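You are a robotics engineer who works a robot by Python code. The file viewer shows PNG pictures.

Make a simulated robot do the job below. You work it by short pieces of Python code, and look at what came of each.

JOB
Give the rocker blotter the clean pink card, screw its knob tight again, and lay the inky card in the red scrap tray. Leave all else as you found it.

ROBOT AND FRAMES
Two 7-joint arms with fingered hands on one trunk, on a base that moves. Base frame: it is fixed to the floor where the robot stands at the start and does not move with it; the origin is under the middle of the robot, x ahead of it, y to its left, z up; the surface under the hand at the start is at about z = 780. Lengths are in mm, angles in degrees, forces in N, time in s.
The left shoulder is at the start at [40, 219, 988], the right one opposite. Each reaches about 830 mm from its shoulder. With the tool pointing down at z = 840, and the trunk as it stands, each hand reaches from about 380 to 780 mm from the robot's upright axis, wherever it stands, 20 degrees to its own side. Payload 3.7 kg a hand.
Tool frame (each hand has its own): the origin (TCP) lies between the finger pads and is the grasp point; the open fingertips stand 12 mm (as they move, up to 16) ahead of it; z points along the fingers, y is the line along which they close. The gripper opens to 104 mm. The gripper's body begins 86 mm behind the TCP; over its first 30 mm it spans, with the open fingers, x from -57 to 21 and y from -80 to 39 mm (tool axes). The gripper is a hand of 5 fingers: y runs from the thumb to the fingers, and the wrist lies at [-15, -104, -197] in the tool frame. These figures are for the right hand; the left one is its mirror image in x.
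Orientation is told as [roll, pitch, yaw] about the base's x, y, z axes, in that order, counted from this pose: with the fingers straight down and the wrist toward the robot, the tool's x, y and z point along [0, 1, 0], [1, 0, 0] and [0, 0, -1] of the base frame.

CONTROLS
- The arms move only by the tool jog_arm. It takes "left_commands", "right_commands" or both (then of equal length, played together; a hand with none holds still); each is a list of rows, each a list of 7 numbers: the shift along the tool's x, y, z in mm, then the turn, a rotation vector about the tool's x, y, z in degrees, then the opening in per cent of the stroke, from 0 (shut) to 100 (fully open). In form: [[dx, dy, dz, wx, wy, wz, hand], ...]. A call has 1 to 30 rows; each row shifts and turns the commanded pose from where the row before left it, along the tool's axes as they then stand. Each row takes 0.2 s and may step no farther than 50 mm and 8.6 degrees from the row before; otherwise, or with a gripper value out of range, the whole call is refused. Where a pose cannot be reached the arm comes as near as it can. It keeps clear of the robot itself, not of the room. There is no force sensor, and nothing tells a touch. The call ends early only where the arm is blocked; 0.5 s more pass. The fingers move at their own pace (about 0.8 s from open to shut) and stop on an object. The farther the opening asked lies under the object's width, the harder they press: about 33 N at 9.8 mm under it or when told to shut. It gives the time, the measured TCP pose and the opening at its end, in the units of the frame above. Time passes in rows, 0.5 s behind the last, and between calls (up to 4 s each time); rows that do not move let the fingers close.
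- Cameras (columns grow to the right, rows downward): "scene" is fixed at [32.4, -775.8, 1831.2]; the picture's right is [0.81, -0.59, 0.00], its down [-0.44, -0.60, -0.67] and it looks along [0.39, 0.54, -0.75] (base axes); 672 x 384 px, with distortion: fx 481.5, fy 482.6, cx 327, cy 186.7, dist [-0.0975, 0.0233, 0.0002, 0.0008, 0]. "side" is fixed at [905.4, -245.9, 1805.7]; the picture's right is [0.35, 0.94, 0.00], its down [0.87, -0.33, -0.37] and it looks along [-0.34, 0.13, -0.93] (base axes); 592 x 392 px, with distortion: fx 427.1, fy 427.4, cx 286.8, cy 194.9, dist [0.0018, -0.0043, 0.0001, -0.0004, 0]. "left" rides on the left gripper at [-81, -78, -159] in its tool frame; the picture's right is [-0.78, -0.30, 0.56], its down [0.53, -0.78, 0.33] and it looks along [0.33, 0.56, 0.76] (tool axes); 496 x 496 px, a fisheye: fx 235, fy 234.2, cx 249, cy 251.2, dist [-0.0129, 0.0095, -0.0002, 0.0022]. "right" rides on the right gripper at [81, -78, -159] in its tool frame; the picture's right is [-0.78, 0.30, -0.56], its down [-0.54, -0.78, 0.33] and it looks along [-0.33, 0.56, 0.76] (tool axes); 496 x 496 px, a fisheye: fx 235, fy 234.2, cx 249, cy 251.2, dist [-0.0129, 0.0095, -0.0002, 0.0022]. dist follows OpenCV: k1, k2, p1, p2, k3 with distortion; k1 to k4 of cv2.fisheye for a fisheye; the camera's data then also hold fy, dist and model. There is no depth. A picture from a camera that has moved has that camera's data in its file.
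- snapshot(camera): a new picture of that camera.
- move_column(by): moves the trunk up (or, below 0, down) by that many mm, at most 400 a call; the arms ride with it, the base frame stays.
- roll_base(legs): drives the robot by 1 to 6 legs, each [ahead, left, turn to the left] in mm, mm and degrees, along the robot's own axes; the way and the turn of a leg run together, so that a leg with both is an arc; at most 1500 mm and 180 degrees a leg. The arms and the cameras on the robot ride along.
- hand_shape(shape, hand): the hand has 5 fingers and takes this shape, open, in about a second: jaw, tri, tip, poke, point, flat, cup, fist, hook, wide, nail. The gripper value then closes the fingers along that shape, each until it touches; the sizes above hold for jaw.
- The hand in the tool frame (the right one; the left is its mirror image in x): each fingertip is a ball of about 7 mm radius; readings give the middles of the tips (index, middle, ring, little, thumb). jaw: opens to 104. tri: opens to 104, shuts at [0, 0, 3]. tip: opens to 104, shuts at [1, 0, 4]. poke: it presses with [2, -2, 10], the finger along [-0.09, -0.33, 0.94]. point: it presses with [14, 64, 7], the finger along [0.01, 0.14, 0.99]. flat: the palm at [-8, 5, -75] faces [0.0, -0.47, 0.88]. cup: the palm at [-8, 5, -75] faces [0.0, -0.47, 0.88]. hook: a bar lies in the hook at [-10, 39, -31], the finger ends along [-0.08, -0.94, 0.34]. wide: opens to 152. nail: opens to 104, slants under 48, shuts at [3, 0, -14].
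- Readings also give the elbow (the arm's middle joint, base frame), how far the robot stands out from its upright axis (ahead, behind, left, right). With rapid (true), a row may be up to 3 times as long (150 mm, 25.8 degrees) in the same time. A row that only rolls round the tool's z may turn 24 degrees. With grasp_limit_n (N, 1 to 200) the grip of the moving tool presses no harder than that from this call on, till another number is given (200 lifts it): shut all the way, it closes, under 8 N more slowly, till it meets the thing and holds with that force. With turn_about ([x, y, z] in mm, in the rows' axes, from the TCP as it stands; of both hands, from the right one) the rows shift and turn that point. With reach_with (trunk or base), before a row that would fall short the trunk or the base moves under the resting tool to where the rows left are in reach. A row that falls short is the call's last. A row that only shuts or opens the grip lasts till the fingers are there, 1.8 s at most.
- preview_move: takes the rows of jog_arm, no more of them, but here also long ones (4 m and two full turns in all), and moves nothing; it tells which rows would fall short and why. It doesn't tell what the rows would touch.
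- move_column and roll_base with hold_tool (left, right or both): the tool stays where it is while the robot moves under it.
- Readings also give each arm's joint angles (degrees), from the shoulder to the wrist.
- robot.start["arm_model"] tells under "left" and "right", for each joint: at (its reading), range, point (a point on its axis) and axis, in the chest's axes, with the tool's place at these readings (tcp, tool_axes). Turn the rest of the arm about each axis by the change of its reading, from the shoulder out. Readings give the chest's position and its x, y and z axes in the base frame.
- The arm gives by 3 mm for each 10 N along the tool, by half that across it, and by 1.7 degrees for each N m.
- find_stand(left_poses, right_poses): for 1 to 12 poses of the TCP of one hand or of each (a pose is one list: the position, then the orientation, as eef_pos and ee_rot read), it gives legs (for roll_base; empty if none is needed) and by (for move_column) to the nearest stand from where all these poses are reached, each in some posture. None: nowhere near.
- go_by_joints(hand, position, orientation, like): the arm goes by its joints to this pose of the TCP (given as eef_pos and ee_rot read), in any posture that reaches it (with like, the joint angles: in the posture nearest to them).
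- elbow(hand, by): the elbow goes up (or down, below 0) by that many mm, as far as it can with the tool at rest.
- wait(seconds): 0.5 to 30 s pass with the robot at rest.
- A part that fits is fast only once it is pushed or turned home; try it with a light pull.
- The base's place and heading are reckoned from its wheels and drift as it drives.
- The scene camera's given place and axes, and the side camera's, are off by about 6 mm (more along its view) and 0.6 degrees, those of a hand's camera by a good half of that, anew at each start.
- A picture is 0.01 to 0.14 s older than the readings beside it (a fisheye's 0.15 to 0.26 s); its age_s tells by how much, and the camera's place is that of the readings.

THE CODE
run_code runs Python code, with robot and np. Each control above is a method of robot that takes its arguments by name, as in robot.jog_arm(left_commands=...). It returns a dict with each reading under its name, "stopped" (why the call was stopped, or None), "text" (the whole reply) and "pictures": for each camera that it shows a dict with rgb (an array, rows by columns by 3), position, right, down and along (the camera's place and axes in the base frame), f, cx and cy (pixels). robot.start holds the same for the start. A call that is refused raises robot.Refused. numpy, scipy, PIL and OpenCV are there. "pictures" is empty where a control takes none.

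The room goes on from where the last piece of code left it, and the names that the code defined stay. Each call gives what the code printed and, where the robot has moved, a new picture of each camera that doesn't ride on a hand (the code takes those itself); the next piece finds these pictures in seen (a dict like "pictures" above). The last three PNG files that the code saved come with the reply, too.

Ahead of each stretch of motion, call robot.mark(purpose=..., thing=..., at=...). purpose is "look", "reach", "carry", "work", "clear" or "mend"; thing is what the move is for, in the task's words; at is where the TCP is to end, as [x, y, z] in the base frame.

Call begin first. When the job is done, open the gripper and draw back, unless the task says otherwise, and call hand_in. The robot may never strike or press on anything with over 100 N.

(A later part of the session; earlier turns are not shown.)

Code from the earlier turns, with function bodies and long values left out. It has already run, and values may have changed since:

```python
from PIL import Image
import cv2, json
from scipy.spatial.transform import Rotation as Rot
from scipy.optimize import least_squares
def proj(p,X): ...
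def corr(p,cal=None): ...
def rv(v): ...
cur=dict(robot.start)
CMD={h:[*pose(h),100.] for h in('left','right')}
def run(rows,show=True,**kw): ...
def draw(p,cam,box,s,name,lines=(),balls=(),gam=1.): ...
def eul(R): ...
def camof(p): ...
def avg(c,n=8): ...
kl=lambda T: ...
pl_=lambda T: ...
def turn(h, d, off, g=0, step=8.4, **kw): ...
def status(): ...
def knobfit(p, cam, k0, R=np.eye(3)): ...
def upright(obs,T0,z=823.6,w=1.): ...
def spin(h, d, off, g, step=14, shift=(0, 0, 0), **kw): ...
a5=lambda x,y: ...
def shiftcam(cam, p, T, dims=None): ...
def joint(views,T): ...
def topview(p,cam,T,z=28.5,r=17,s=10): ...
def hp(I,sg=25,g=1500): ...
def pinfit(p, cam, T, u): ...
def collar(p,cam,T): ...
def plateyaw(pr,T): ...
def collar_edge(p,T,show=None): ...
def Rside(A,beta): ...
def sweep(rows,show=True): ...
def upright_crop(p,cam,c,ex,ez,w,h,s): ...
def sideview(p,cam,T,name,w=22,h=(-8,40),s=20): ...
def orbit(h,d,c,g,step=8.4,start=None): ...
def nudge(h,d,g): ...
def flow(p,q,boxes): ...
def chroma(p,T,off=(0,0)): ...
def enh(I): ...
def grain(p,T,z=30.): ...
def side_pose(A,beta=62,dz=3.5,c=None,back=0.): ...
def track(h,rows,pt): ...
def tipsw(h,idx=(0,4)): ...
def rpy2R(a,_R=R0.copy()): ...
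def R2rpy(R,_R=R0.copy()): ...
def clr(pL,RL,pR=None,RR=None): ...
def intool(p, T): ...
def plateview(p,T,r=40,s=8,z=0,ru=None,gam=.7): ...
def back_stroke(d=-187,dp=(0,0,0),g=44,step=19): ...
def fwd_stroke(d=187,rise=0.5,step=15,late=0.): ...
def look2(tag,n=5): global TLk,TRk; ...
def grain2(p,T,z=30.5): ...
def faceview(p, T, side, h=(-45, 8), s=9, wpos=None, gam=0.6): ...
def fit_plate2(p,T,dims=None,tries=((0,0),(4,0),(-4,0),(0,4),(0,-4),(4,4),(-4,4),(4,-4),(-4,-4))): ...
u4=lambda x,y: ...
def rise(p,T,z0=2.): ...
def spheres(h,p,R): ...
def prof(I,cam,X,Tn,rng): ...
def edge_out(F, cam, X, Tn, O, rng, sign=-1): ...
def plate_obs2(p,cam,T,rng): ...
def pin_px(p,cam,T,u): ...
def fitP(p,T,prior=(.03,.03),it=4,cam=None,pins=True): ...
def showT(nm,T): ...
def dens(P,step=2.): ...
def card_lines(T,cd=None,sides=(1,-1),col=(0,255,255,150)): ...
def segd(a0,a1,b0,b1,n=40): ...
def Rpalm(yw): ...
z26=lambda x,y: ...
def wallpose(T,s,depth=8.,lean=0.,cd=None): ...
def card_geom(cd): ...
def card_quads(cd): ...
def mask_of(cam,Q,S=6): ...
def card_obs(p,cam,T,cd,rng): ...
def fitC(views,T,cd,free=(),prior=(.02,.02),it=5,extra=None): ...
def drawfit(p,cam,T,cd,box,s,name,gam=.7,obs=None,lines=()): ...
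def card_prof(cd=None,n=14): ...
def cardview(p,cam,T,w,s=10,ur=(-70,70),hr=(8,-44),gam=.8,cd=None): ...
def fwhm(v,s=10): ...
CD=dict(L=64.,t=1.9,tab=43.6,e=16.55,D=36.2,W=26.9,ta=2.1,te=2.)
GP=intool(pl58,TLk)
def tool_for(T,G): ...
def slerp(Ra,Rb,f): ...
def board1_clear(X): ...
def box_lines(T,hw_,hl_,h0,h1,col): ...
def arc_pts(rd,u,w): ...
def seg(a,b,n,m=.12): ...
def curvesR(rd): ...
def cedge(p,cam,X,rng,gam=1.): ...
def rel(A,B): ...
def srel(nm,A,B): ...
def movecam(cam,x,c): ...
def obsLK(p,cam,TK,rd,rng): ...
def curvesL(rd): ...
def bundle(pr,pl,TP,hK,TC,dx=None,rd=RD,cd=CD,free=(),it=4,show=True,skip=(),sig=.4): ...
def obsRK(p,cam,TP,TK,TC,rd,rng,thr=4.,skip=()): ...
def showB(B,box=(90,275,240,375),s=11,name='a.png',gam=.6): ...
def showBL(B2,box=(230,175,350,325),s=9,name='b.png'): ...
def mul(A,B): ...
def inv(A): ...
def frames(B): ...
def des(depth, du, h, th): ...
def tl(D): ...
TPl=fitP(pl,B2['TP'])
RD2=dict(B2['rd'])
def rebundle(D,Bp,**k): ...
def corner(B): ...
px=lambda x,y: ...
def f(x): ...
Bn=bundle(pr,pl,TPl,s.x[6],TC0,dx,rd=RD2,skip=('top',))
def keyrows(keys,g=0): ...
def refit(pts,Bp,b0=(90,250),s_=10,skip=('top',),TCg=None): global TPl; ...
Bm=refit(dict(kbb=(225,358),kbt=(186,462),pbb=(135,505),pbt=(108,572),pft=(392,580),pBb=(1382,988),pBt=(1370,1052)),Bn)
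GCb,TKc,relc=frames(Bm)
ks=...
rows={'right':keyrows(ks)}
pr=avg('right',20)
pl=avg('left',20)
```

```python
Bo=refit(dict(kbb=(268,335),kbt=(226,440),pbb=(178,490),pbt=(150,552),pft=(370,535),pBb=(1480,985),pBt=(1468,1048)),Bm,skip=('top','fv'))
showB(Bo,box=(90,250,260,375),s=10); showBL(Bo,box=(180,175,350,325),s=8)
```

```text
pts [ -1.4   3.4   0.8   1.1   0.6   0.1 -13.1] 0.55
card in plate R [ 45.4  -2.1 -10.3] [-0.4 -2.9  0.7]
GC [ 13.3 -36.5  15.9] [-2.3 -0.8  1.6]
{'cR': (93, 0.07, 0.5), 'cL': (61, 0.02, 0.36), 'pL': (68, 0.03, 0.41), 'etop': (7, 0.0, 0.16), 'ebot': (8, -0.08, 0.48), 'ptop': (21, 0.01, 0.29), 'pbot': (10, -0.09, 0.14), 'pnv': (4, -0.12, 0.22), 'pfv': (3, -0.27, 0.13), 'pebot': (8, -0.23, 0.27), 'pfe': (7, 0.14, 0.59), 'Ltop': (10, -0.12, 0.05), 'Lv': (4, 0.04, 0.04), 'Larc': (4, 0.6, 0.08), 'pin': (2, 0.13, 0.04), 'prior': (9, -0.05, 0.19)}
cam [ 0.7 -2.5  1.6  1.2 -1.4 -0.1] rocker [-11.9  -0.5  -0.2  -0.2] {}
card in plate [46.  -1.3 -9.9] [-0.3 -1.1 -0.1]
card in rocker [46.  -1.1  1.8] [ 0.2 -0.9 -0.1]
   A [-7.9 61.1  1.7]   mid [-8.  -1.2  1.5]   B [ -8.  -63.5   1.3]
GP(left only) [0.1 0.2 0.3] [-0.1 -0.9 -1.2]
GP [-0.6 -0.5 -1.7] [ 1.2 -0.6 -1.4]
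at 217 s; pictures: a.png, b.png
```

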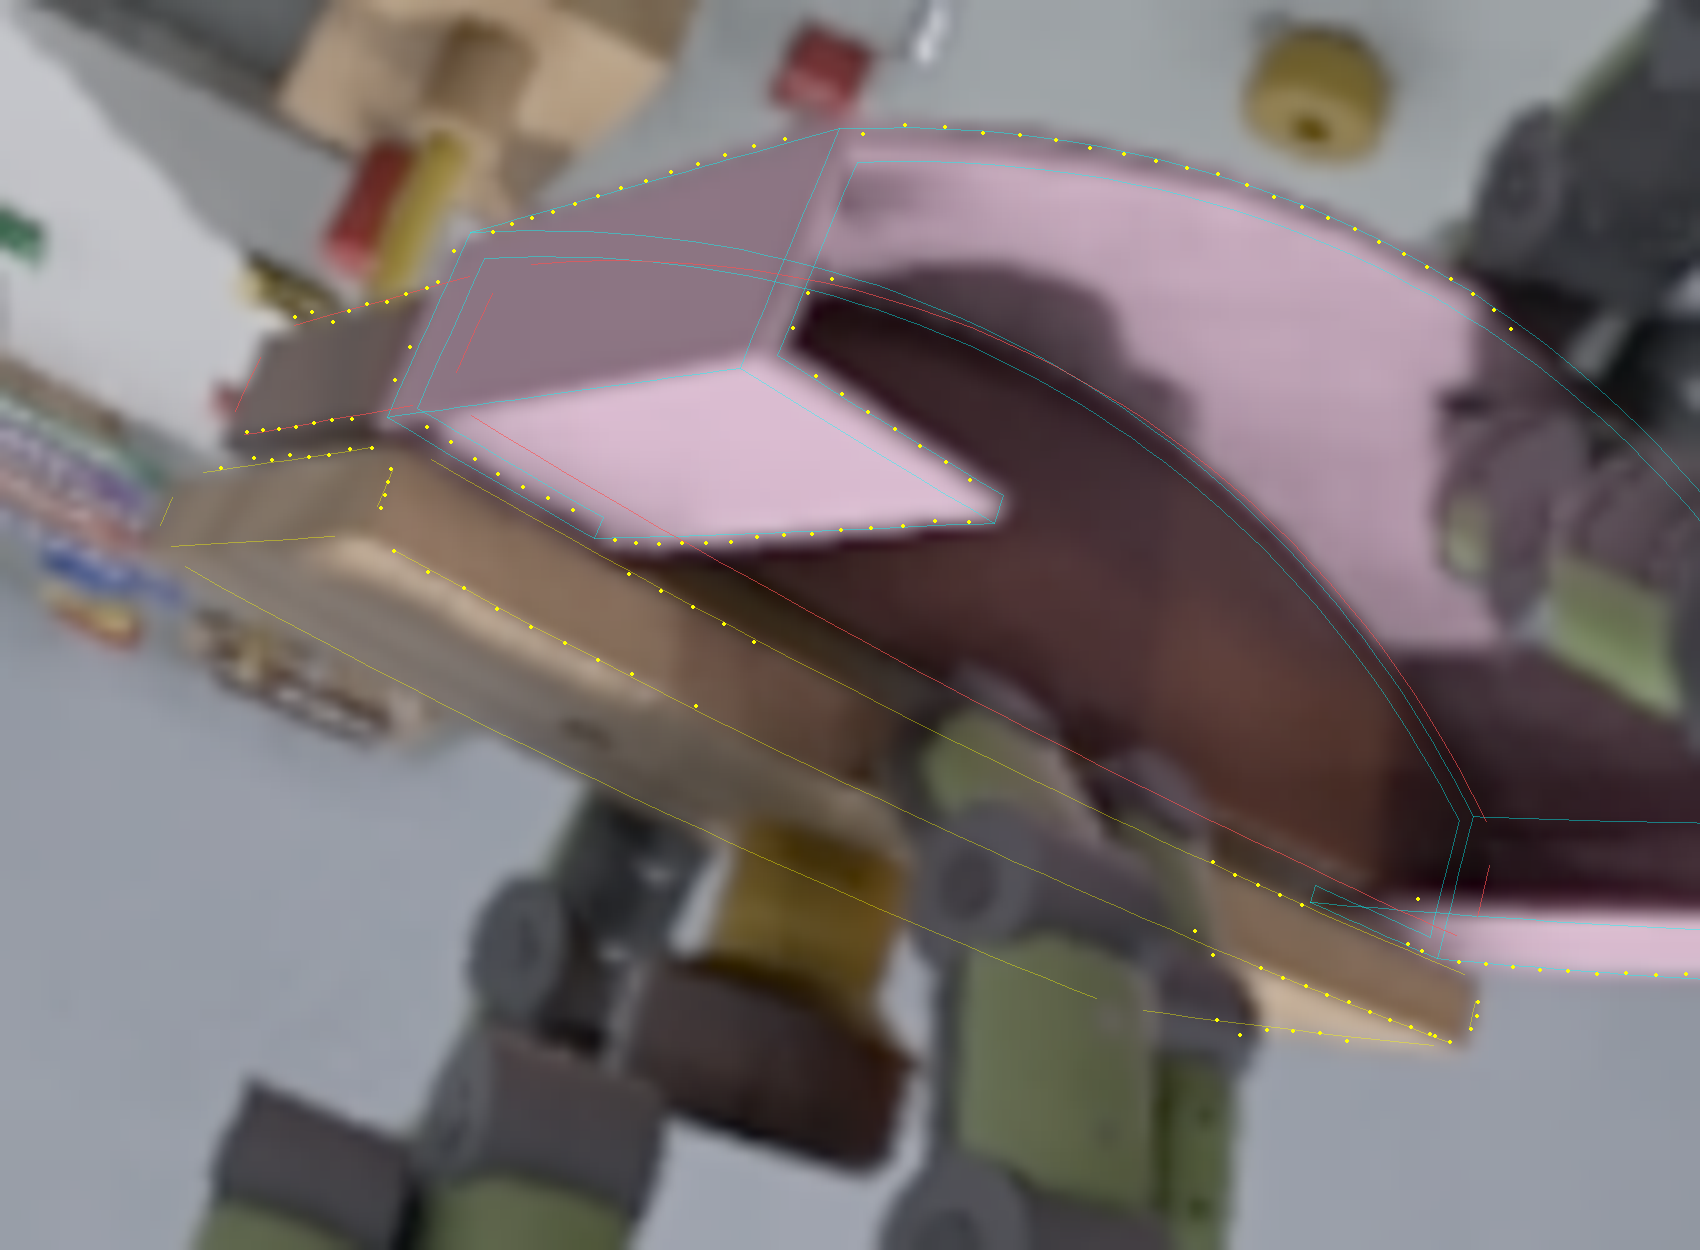

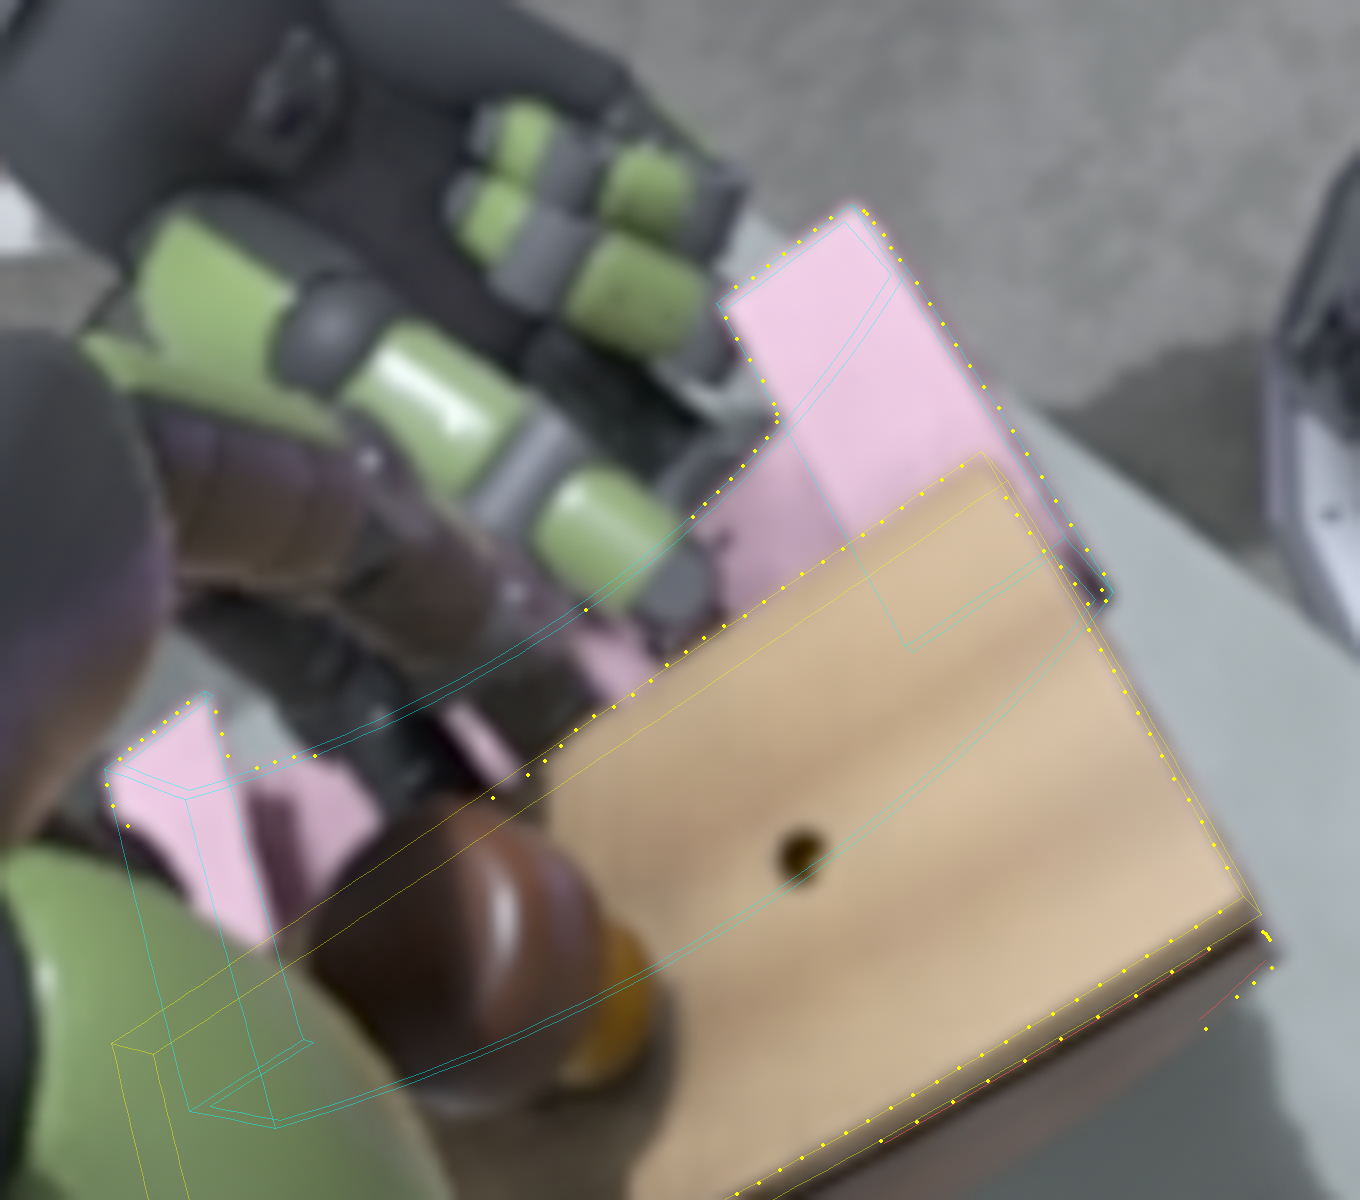

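```python
Rn=TKc[1]@rv([0,0,.5]); p0,R0_=CMD['right'][0].copy(),CMD['right'][1].copy()
ks=[(p0+Rn@np.array(d),R0_) for d in[(-2.5,.7,-.3),(-7.5,1.,-.5),(-13.5,1.,-.5),(-19.5,1.,-.5),(-24,1.,-.5)]]
rows={'right':keyrows(ks)}
robot.mark(purpose='work',thing='clean pink card',at=[float(x) for x in ks[-1][0]])
r=run(rows); status()
pr0,pl0=pr,pl; pr=avg('right',16); pl=avg('left',16); print(cur['time_s'])
draw(pr,corr(pr),np.array([100,245,310,385]),8,'a.png',gam=.6); draw(pl,corr(pl),np.array([180,175,350,325]),8,'b.png',gam=.7)
```

```text
t 218.8 stopped: None
  left [535.6, 256.7, 922.8] [-0.9, 0.1, -105.3] open 44.4 q [ 111.   52. -104.  103.  136.  -71.  -61.]
  right [511.0, 220.8, 877.5] [-74.6, 82.2, -160.1] open 0.0 q [ 75.  30. -83. 111. -80.  47. -20.]
  err right [0.7 0.5 0.5] [-0.   0.2  0.1]
 t 218.8 psi -105.3 Lerr [0.9 1.3 2.2] [-0.2  0.1 -0.1] Rerr [0.7 0.5 0.5] [-0.   0.2  0.1]
    L [[-8.2, 30.4, 3.3], [8.3, 31.4, 3.7], [24.8, -4.1, -65.9], [-0.2, -31.6, 3.2]] R [[7.1, 3.3, 3.8], [-8.3, 4.4, 3.2], [0.7, -8.4, 2.9]]
218.8
at 219 s; pictures: scene, side, a.png, b.png
```

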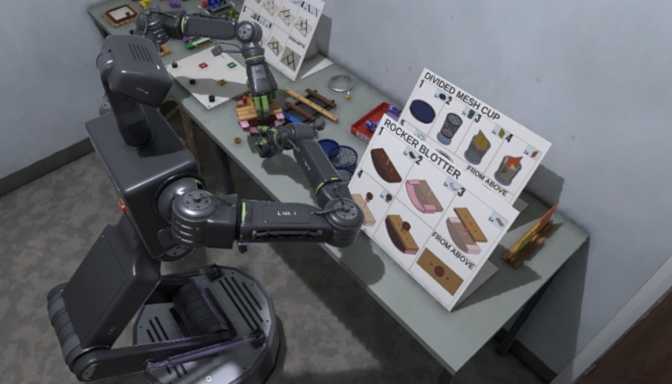

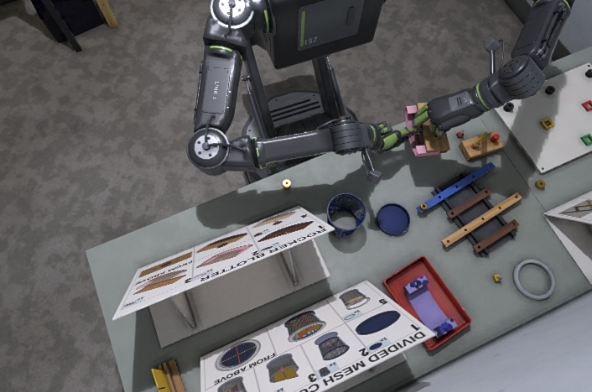

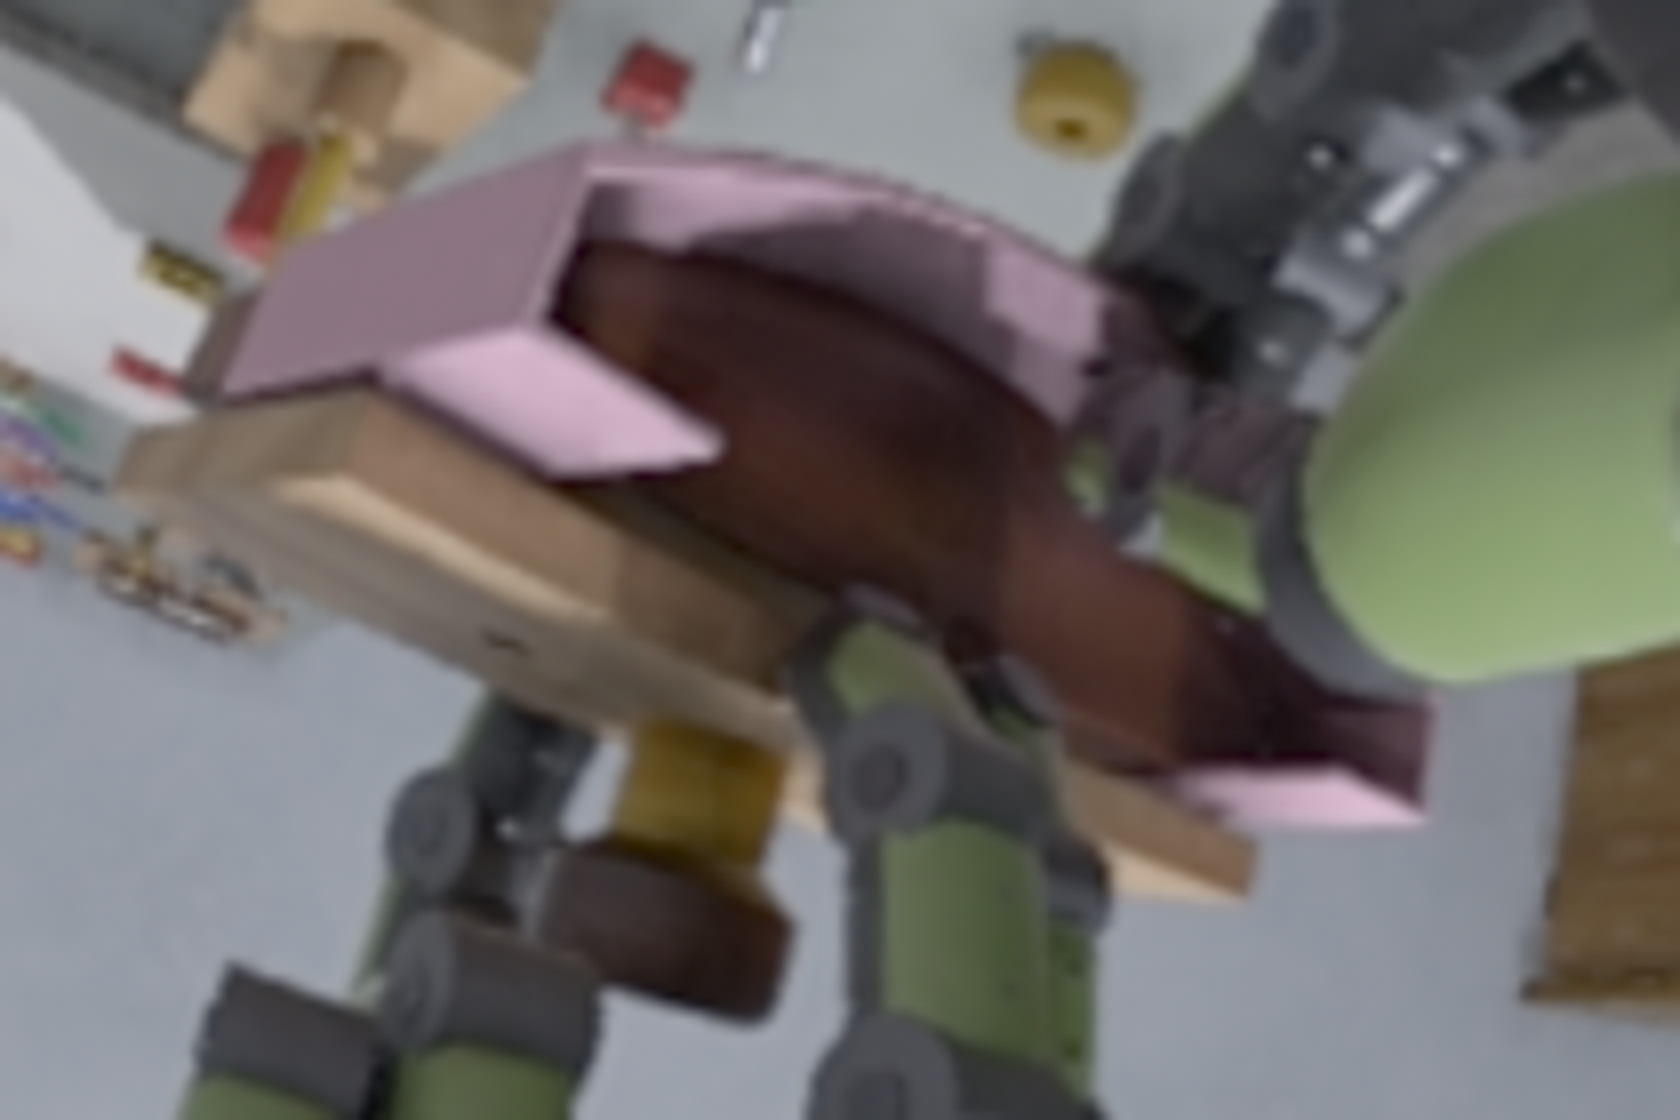

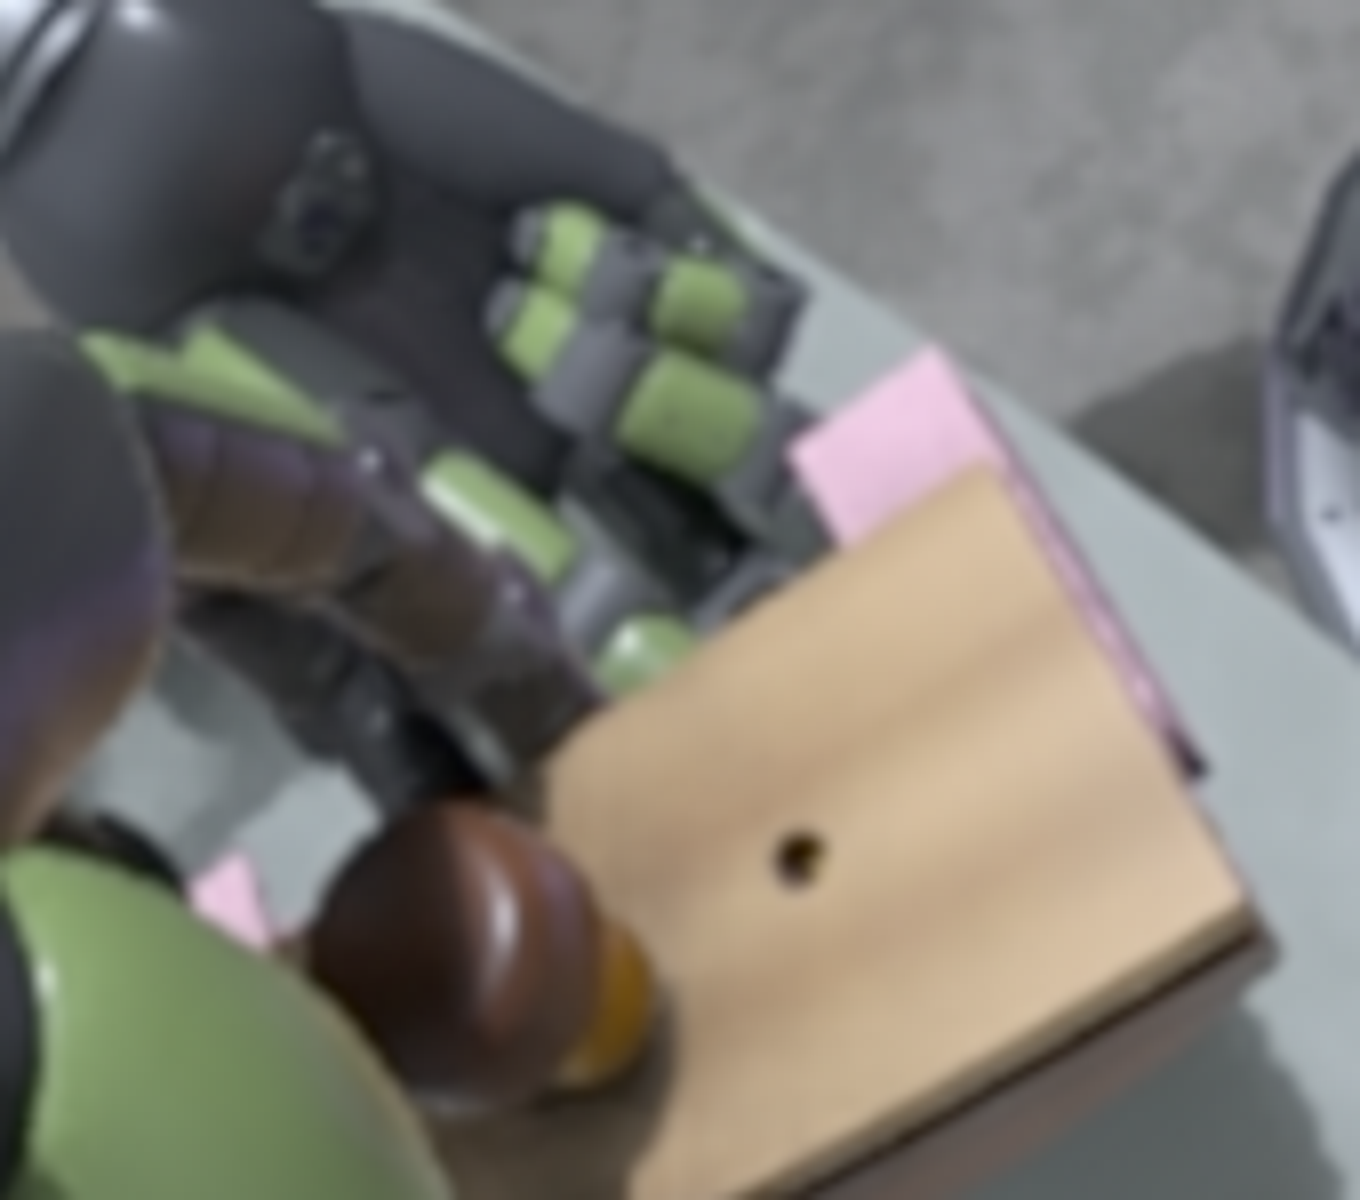

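```python
GCb,_,_=frames(Bo)
Bq=refit(dict(pbb=(135,440),pbt=(115,485),pft=(338,477),pfb=(368,395),pBb=(1258,845),pBt=(1245,897),kbt=(185,385)),Bo,b0=(100,245),s_=8,skip=('top','fv','arc','nv','etop','ebot'))
showB(Bq,box=(100,245,310,385),s=8)
GCq,TKq,relq=frames(Bq); print(GCq[0].round(2),relq[0].round(2),eul(relq[1]).round(2),TKq[0].round(1),eul(TKq[1]).round(1))
Tt=rel(TKq,tuple(CMD['right'][:2])); print('tips in rocker frame',[(Tt[0]+Tt[1]@np.array(v)).round(1) for v in np.array(cur['right_fingertips'])])
print('tool axes in rocker',Tt[1].round(2))
```

```text
pts [ -0.8   4.2   1.3   1.5   1.3  -0.  -14.2] 1.25
card in plate R [ 23.    0.5 -10. ] [ 0.  -0.8  0.8]
GC [ 13.9 -37.8  14.7] [ 0.9 -1.  -0.7]
{'cR': (69, 0.02, 0.37), 'cL': (40, 0.0, 0.21), 'pL': (58, 0.01, 0.34), 'ptop': (18, -0.01, 0.26), 'pbot': (5, -0.05, 0.1), 'pfv': (3, -0.01, 0.17), 'pebot': (2, 0.03, 0.05), 'pfe': (6, -0.28, 0.54), 'Ltop': (10, -0.03, 0.03), 'Lv': (4, 0.09, 0.06), 'Larc': (4, 0.12, 0.17), 'pin': (2, 0.22, 0.06), 'prior': (9, -0.07, 0.36)}
cam [-0.5 -1.5  1.7  1.6 -1.  -0.3] rocker [-10.5   0.    0.5  -0.9] {}
card in plate [22.1  0.1 -9.9] [ 0.2 -0.3  1. ]
card in rocker [22.   1.1  0.8] [ 0.1 -0.9  1. ]
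   A [-33.   62.4   0.6]   mid [-31.9   0.1   0.5]   B [-30.9 -62.1   0.3]
GP(left only) [ 0.5  0.  -0.1] [-0.4 -0.1 -1.5]
GP [-0.9 -1.1 -3.1] [ 2.5 -1.2 -1. ]
[ 14.  -38.   14.5] [22.1  0.6  0.6] [ 0.1 -0.3  1. ] [532.4 259.1 911.9] [  -1.6    0.3 -103.9]
tips in rocker frame [array([ 37.6,  -5.9, -39.2]), array([ 43. , -20.4, -38.7]), array([113.2, -14. , -24.4]), array([121.8, -23. , -22.2]), array([ 39.5, -10.8, -26.8])]
tool axes in rocker [[-0.3  0.1 -0.9]
 [ 0.9 -0.1 -0.3]
 [-0.1 -1.  -0.1]]
at 219 s; pictures: a.png
```

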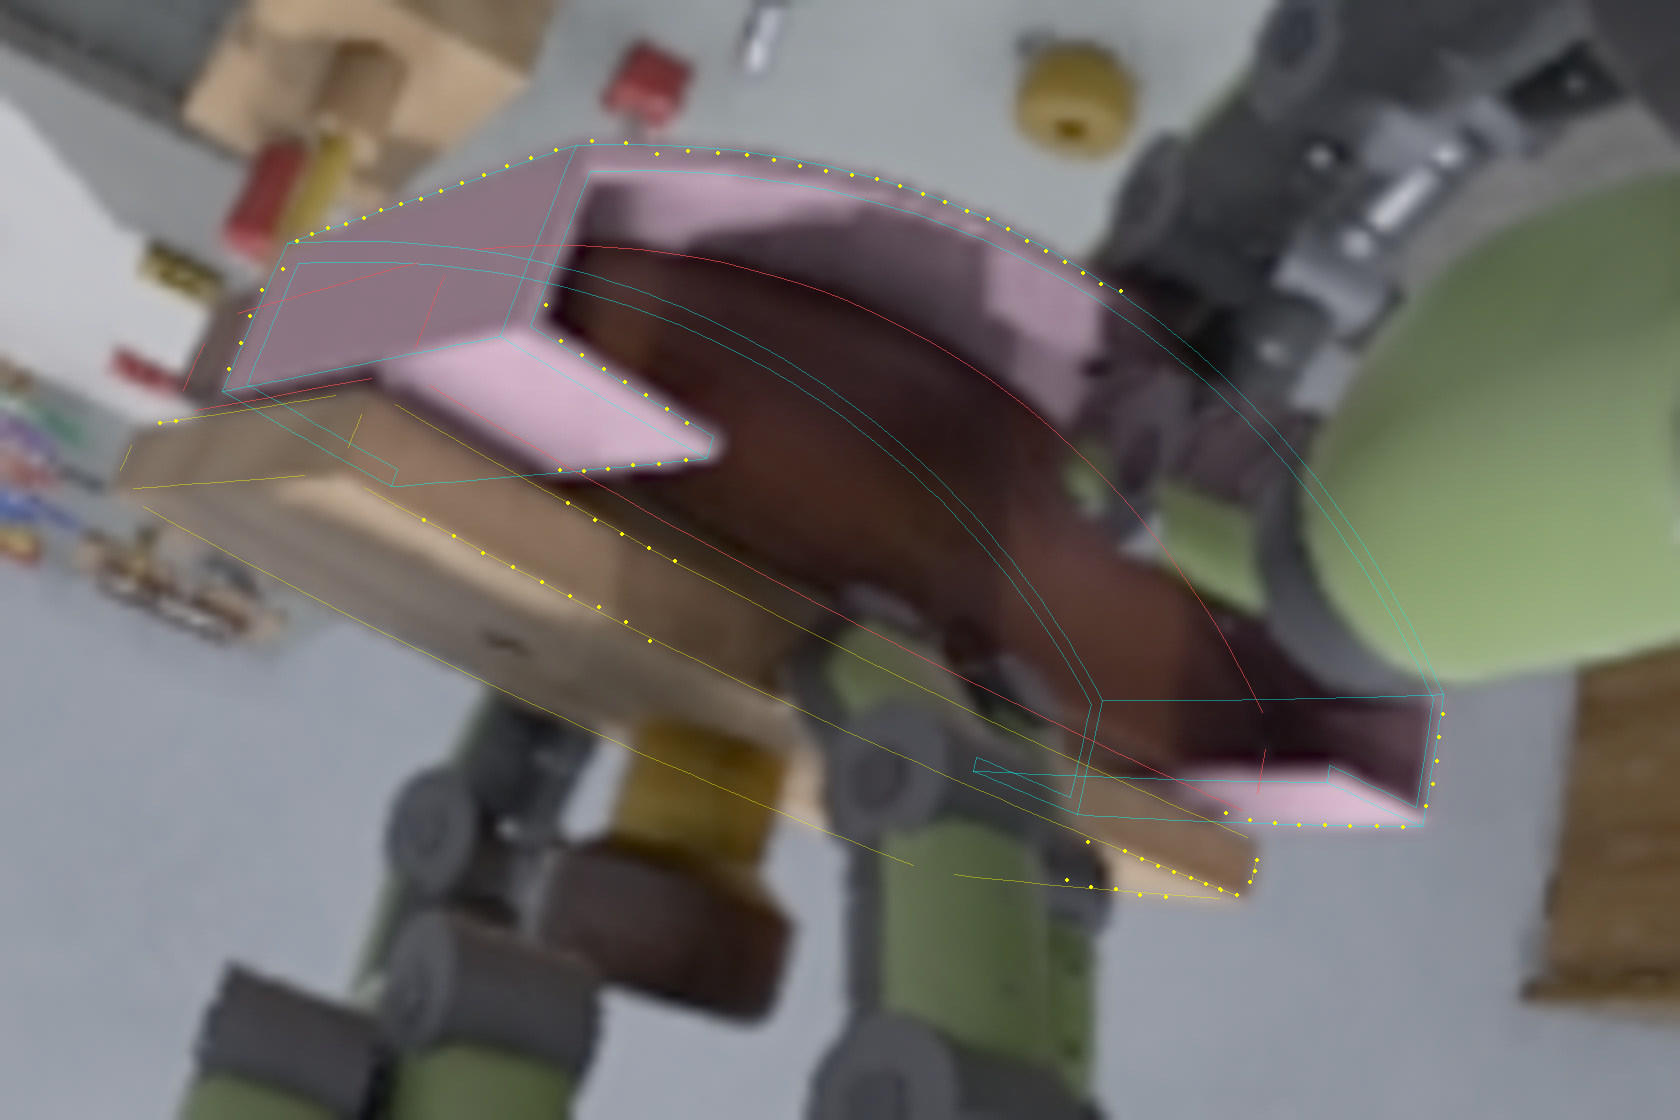

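```python
Rn=rv([0,0,-104.8]); p0,R0_=CMD['right'][0].copy(),CMD['right'][1].copy()
ks=[(p0+Rn@np.array(d),R0_) for d in[(0,0,0),(8,2,.7),(18,5,0),(21.5,7,-6),(20,8,-11.6),(14,8,-11.7),(7,8,-11.7),(0.5,8,-11.7),(-3.5,8,-11.7),(-5.3,8,-11.7)]]
rows={'right':keyrows(ks,8)}
robot.mark(purpose='work',thing='clean pink card',at=[float(x) for x in ks[-1][0]])
r=run(rows); status()
pr0,pl0=pr,pl; pr=avg('right',16); pl=avg('left',16); print(cur['time_s'])
draw(pr,corr(pr),np.array([100,245,310,385]),8,'a.png',gam=.6); draw(pl,corr(pl),np.array([200,195,360,345]),8,'b.png',gam=.7)
```

```text
t 221.7 stopped: None
  left [535.7, 258.7, 923.3] [-0.9, 0.1, -105.3] open 44.4 q [ 111.   52. -104.  103.  136.  -71.  -61.]
  right [519.7, 223.7, 865.6] [-74.6, 82.2, -160.1] open 9.1 q [ 74.  30. -84. 108. -78.  46. -23.]
  err right [0.3 0.3 0.3] [-0.   0.2  0.1]
 t 221.7 psi -105.3 Lerr [1.  3.3 2.7] [-0.2  0.1 -0.1] Rerr [0.3 0.3 0.3] [-0.   0.2  0.1]
    L [[-8.2, 30.4, 3.3], [8.3, 31.4, 3.7], [24.8, -4.1, -65.9], [-0.2, -31.6, 3.2]] R [[7.6, 10.8, 4.1], [-8.3, 11.4, 4.0], [0.0, -11.9, 2.5]]
221.7
at 222 s; pictures: scene, side, a.png, b.png
```

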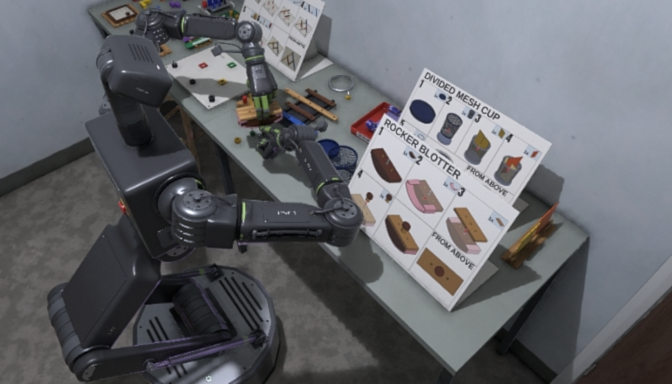

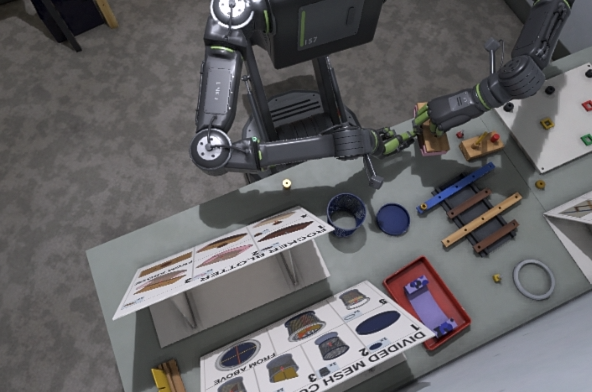

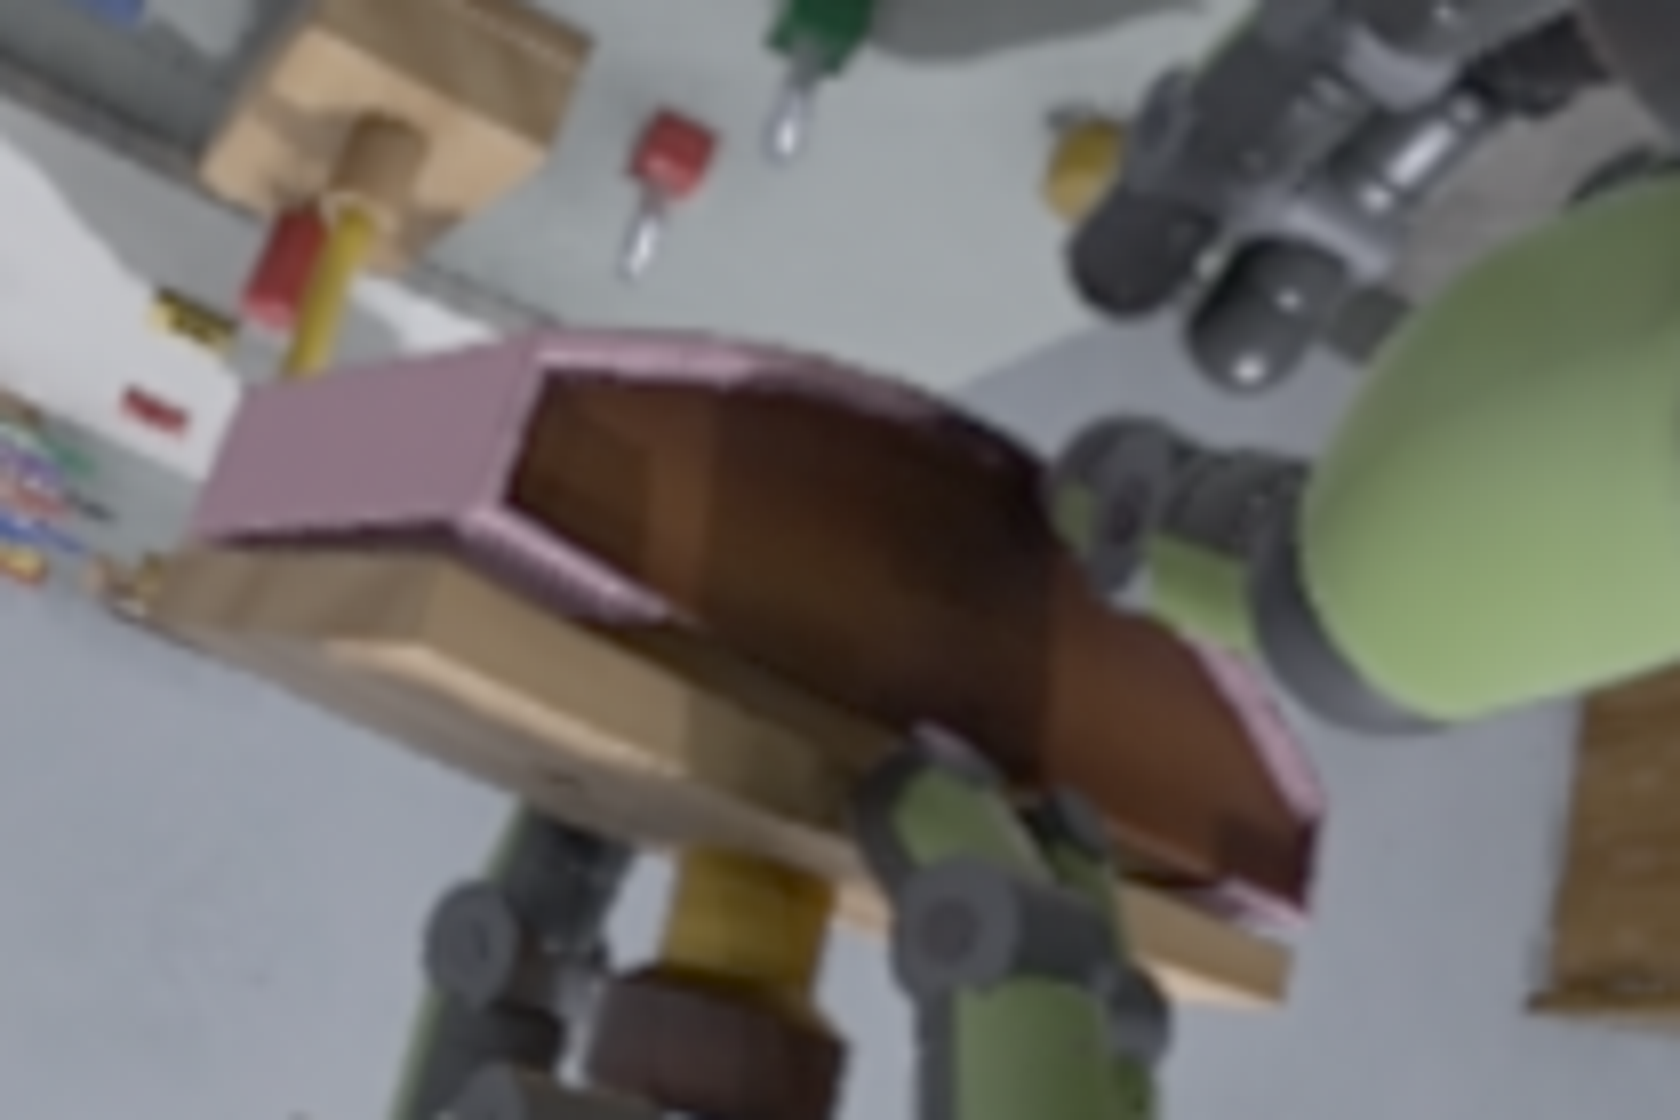

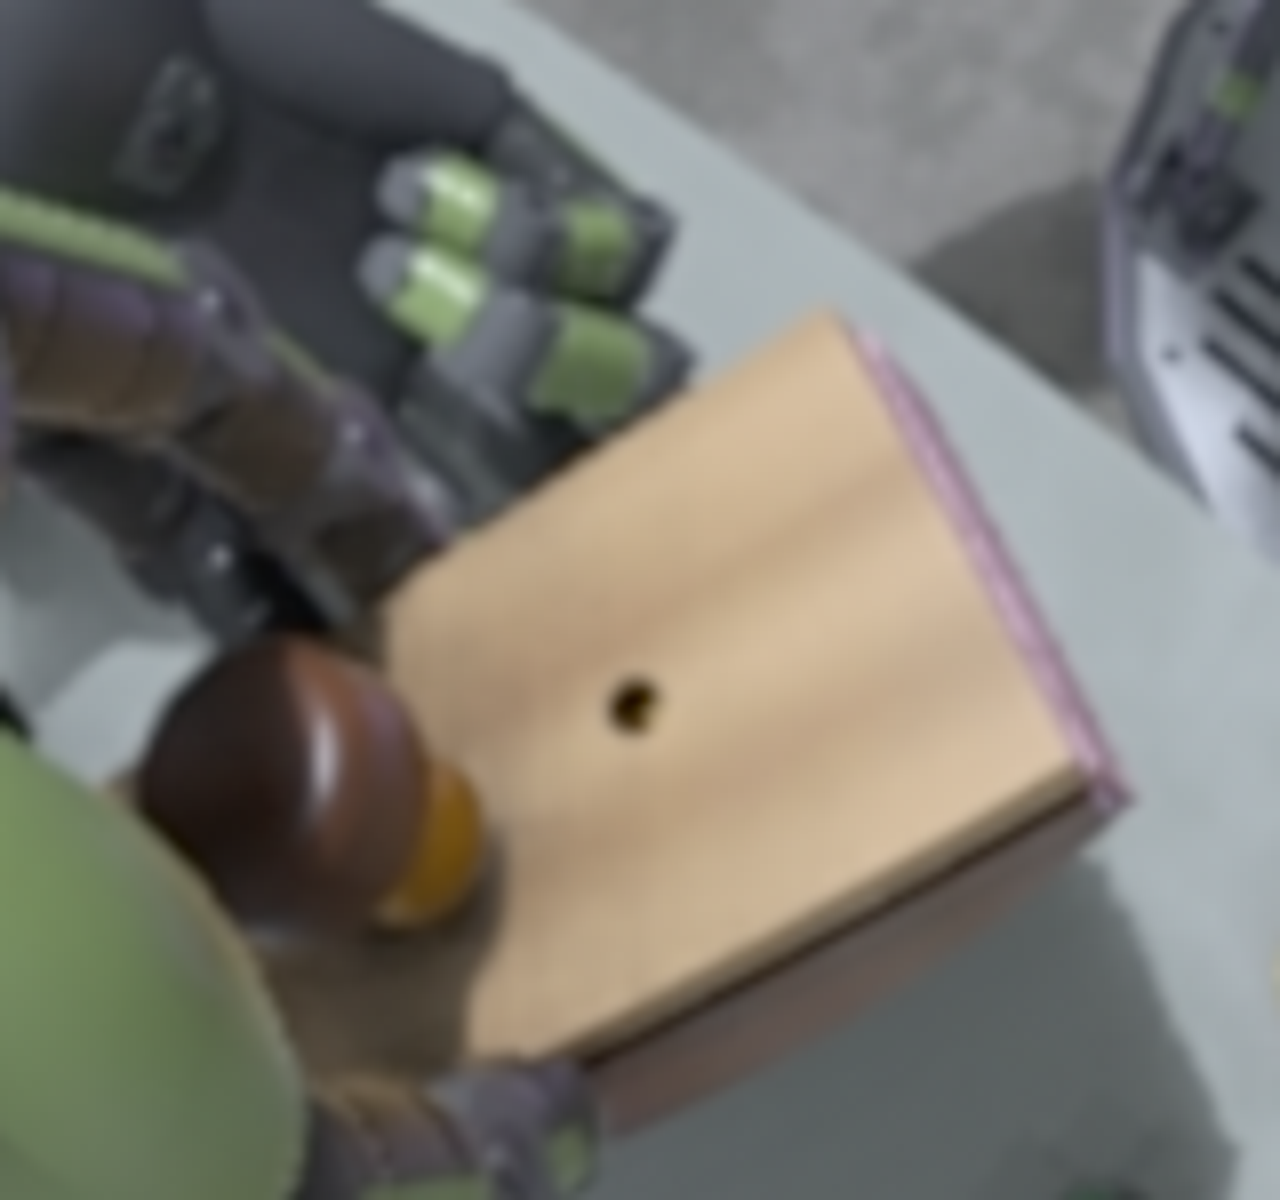

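```python
A=np.asarray(pl0['rgb'],float); Bq_=np.asarray(pl['rgb'],float)
Image.fromarray(np.clip(128+(Bq_-A)*3,0,255).astype(np.uint8)).resize((1240,1240),Image.BICUBIC).save('b.png')
for nm,(y0,y1,x0,x1) in dict(table=(330,470,150,400),far=(150,260,40,130),plate=(240,330,260,335)).items():
    a=A[y0:y1,x0:x1].mean(2).astype(np.float32); b=Bq_[y0:y1,x0:x1].mean(2).astype(np.float32); print(nm,cv2.phaseCorrelate(a,b,cv2.createHanningWindow(a.shape[::-1],cv2.CV_32F)))
TPl=fitP(pl,Bq['TP']); g=intool(pl,TPl); print('GP(left only)',g[0].round(2),np.round(eul(g[1]@GP[1].T),2),fitP.info)
b0=np.array([100,245]); px=lambda x,y:(np.array([x,y])+.5)/8-.5+b0; a,b,t=RD2['hw'],RD2['hl'],RD2['pt']; cR=corr(pr)
XP=np.array([[-a,b,-t],[-a,b,0],[a,b,0],[a,b,-t],[a,-b,-t],[a,-b,0]]); uP=np.array([px(183,555),px(150,612),px(415,642),px(448,552),px(1295,948),px(1283,1002)])
XC=np.array([[-27,64,0],[-27,64,-16.4],[27,64,-16.4],[27,64,0],[27,43.6,0],[27,-64,0],[27,-64,-16.4]]); uC=np.array([px(190,537),px(245,390),px(527,333),px(470,512),px(668,615),px(1310,925),px(1327,800)])
def f(x):
    R=rv(x[3:6])@TPl[1]; t=TPl[0]+x[:3]
    return np.r_[(proj(cR,XP@R.T+t)-uP).ravel(),(proj(cR,(XC@rv([x[9],0,x[10]]).T+x[6:9])@R.T+t)-uC).ravel(),x[7]*.5,x[9:11]*.3]
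s=least_squares(f,np.r_[np.zeros(8),-10,0,0]); print(s.x.round(2),np.abs(s.fun).max().round(2))
TPr=(TPl[0]+s.x[:3],rv(s.x[3:6])@TPl[1]); TCr=mul(TPr,(s.x[6:9],rv([s.x[9],0,s.x[10]]))); K,P=curvesR(RD2); TKr=mul(TPr,(np.array([0,-.5,-11.9]),np.eye(3)))
drawfit(pr,cR,TCr,CD,np.array([110,275,280,380]),10,'a.png',gam=.6,lines=[(v@TKr[1].T+TKr[0],(255,80,80,160)) for v in K.values()]+box_lines(TPr,a,b,0,-t,(255,255,0,100)))
```

```text
table ((-0.12872346513999844, -0.028254023168997833), 1.0241136732101441)
far ((-0.06628142047463115, -0.06140890630327078), 0.9646663754074661)
plate ((0.013784810282949422, 1.1464620139942596), 0.8516341657285337)
GP(left only) [1.2 0.4 0.5] [-0.2 -1.8  0.3] (0.11, 73, 1)
[ -0.3   4.5   0.9   2.2   0.1  -0.1   2.2   0.1 -10.5   0.3  -0.3] 1.45
at 222 s; pictures: b.png, a.png
```

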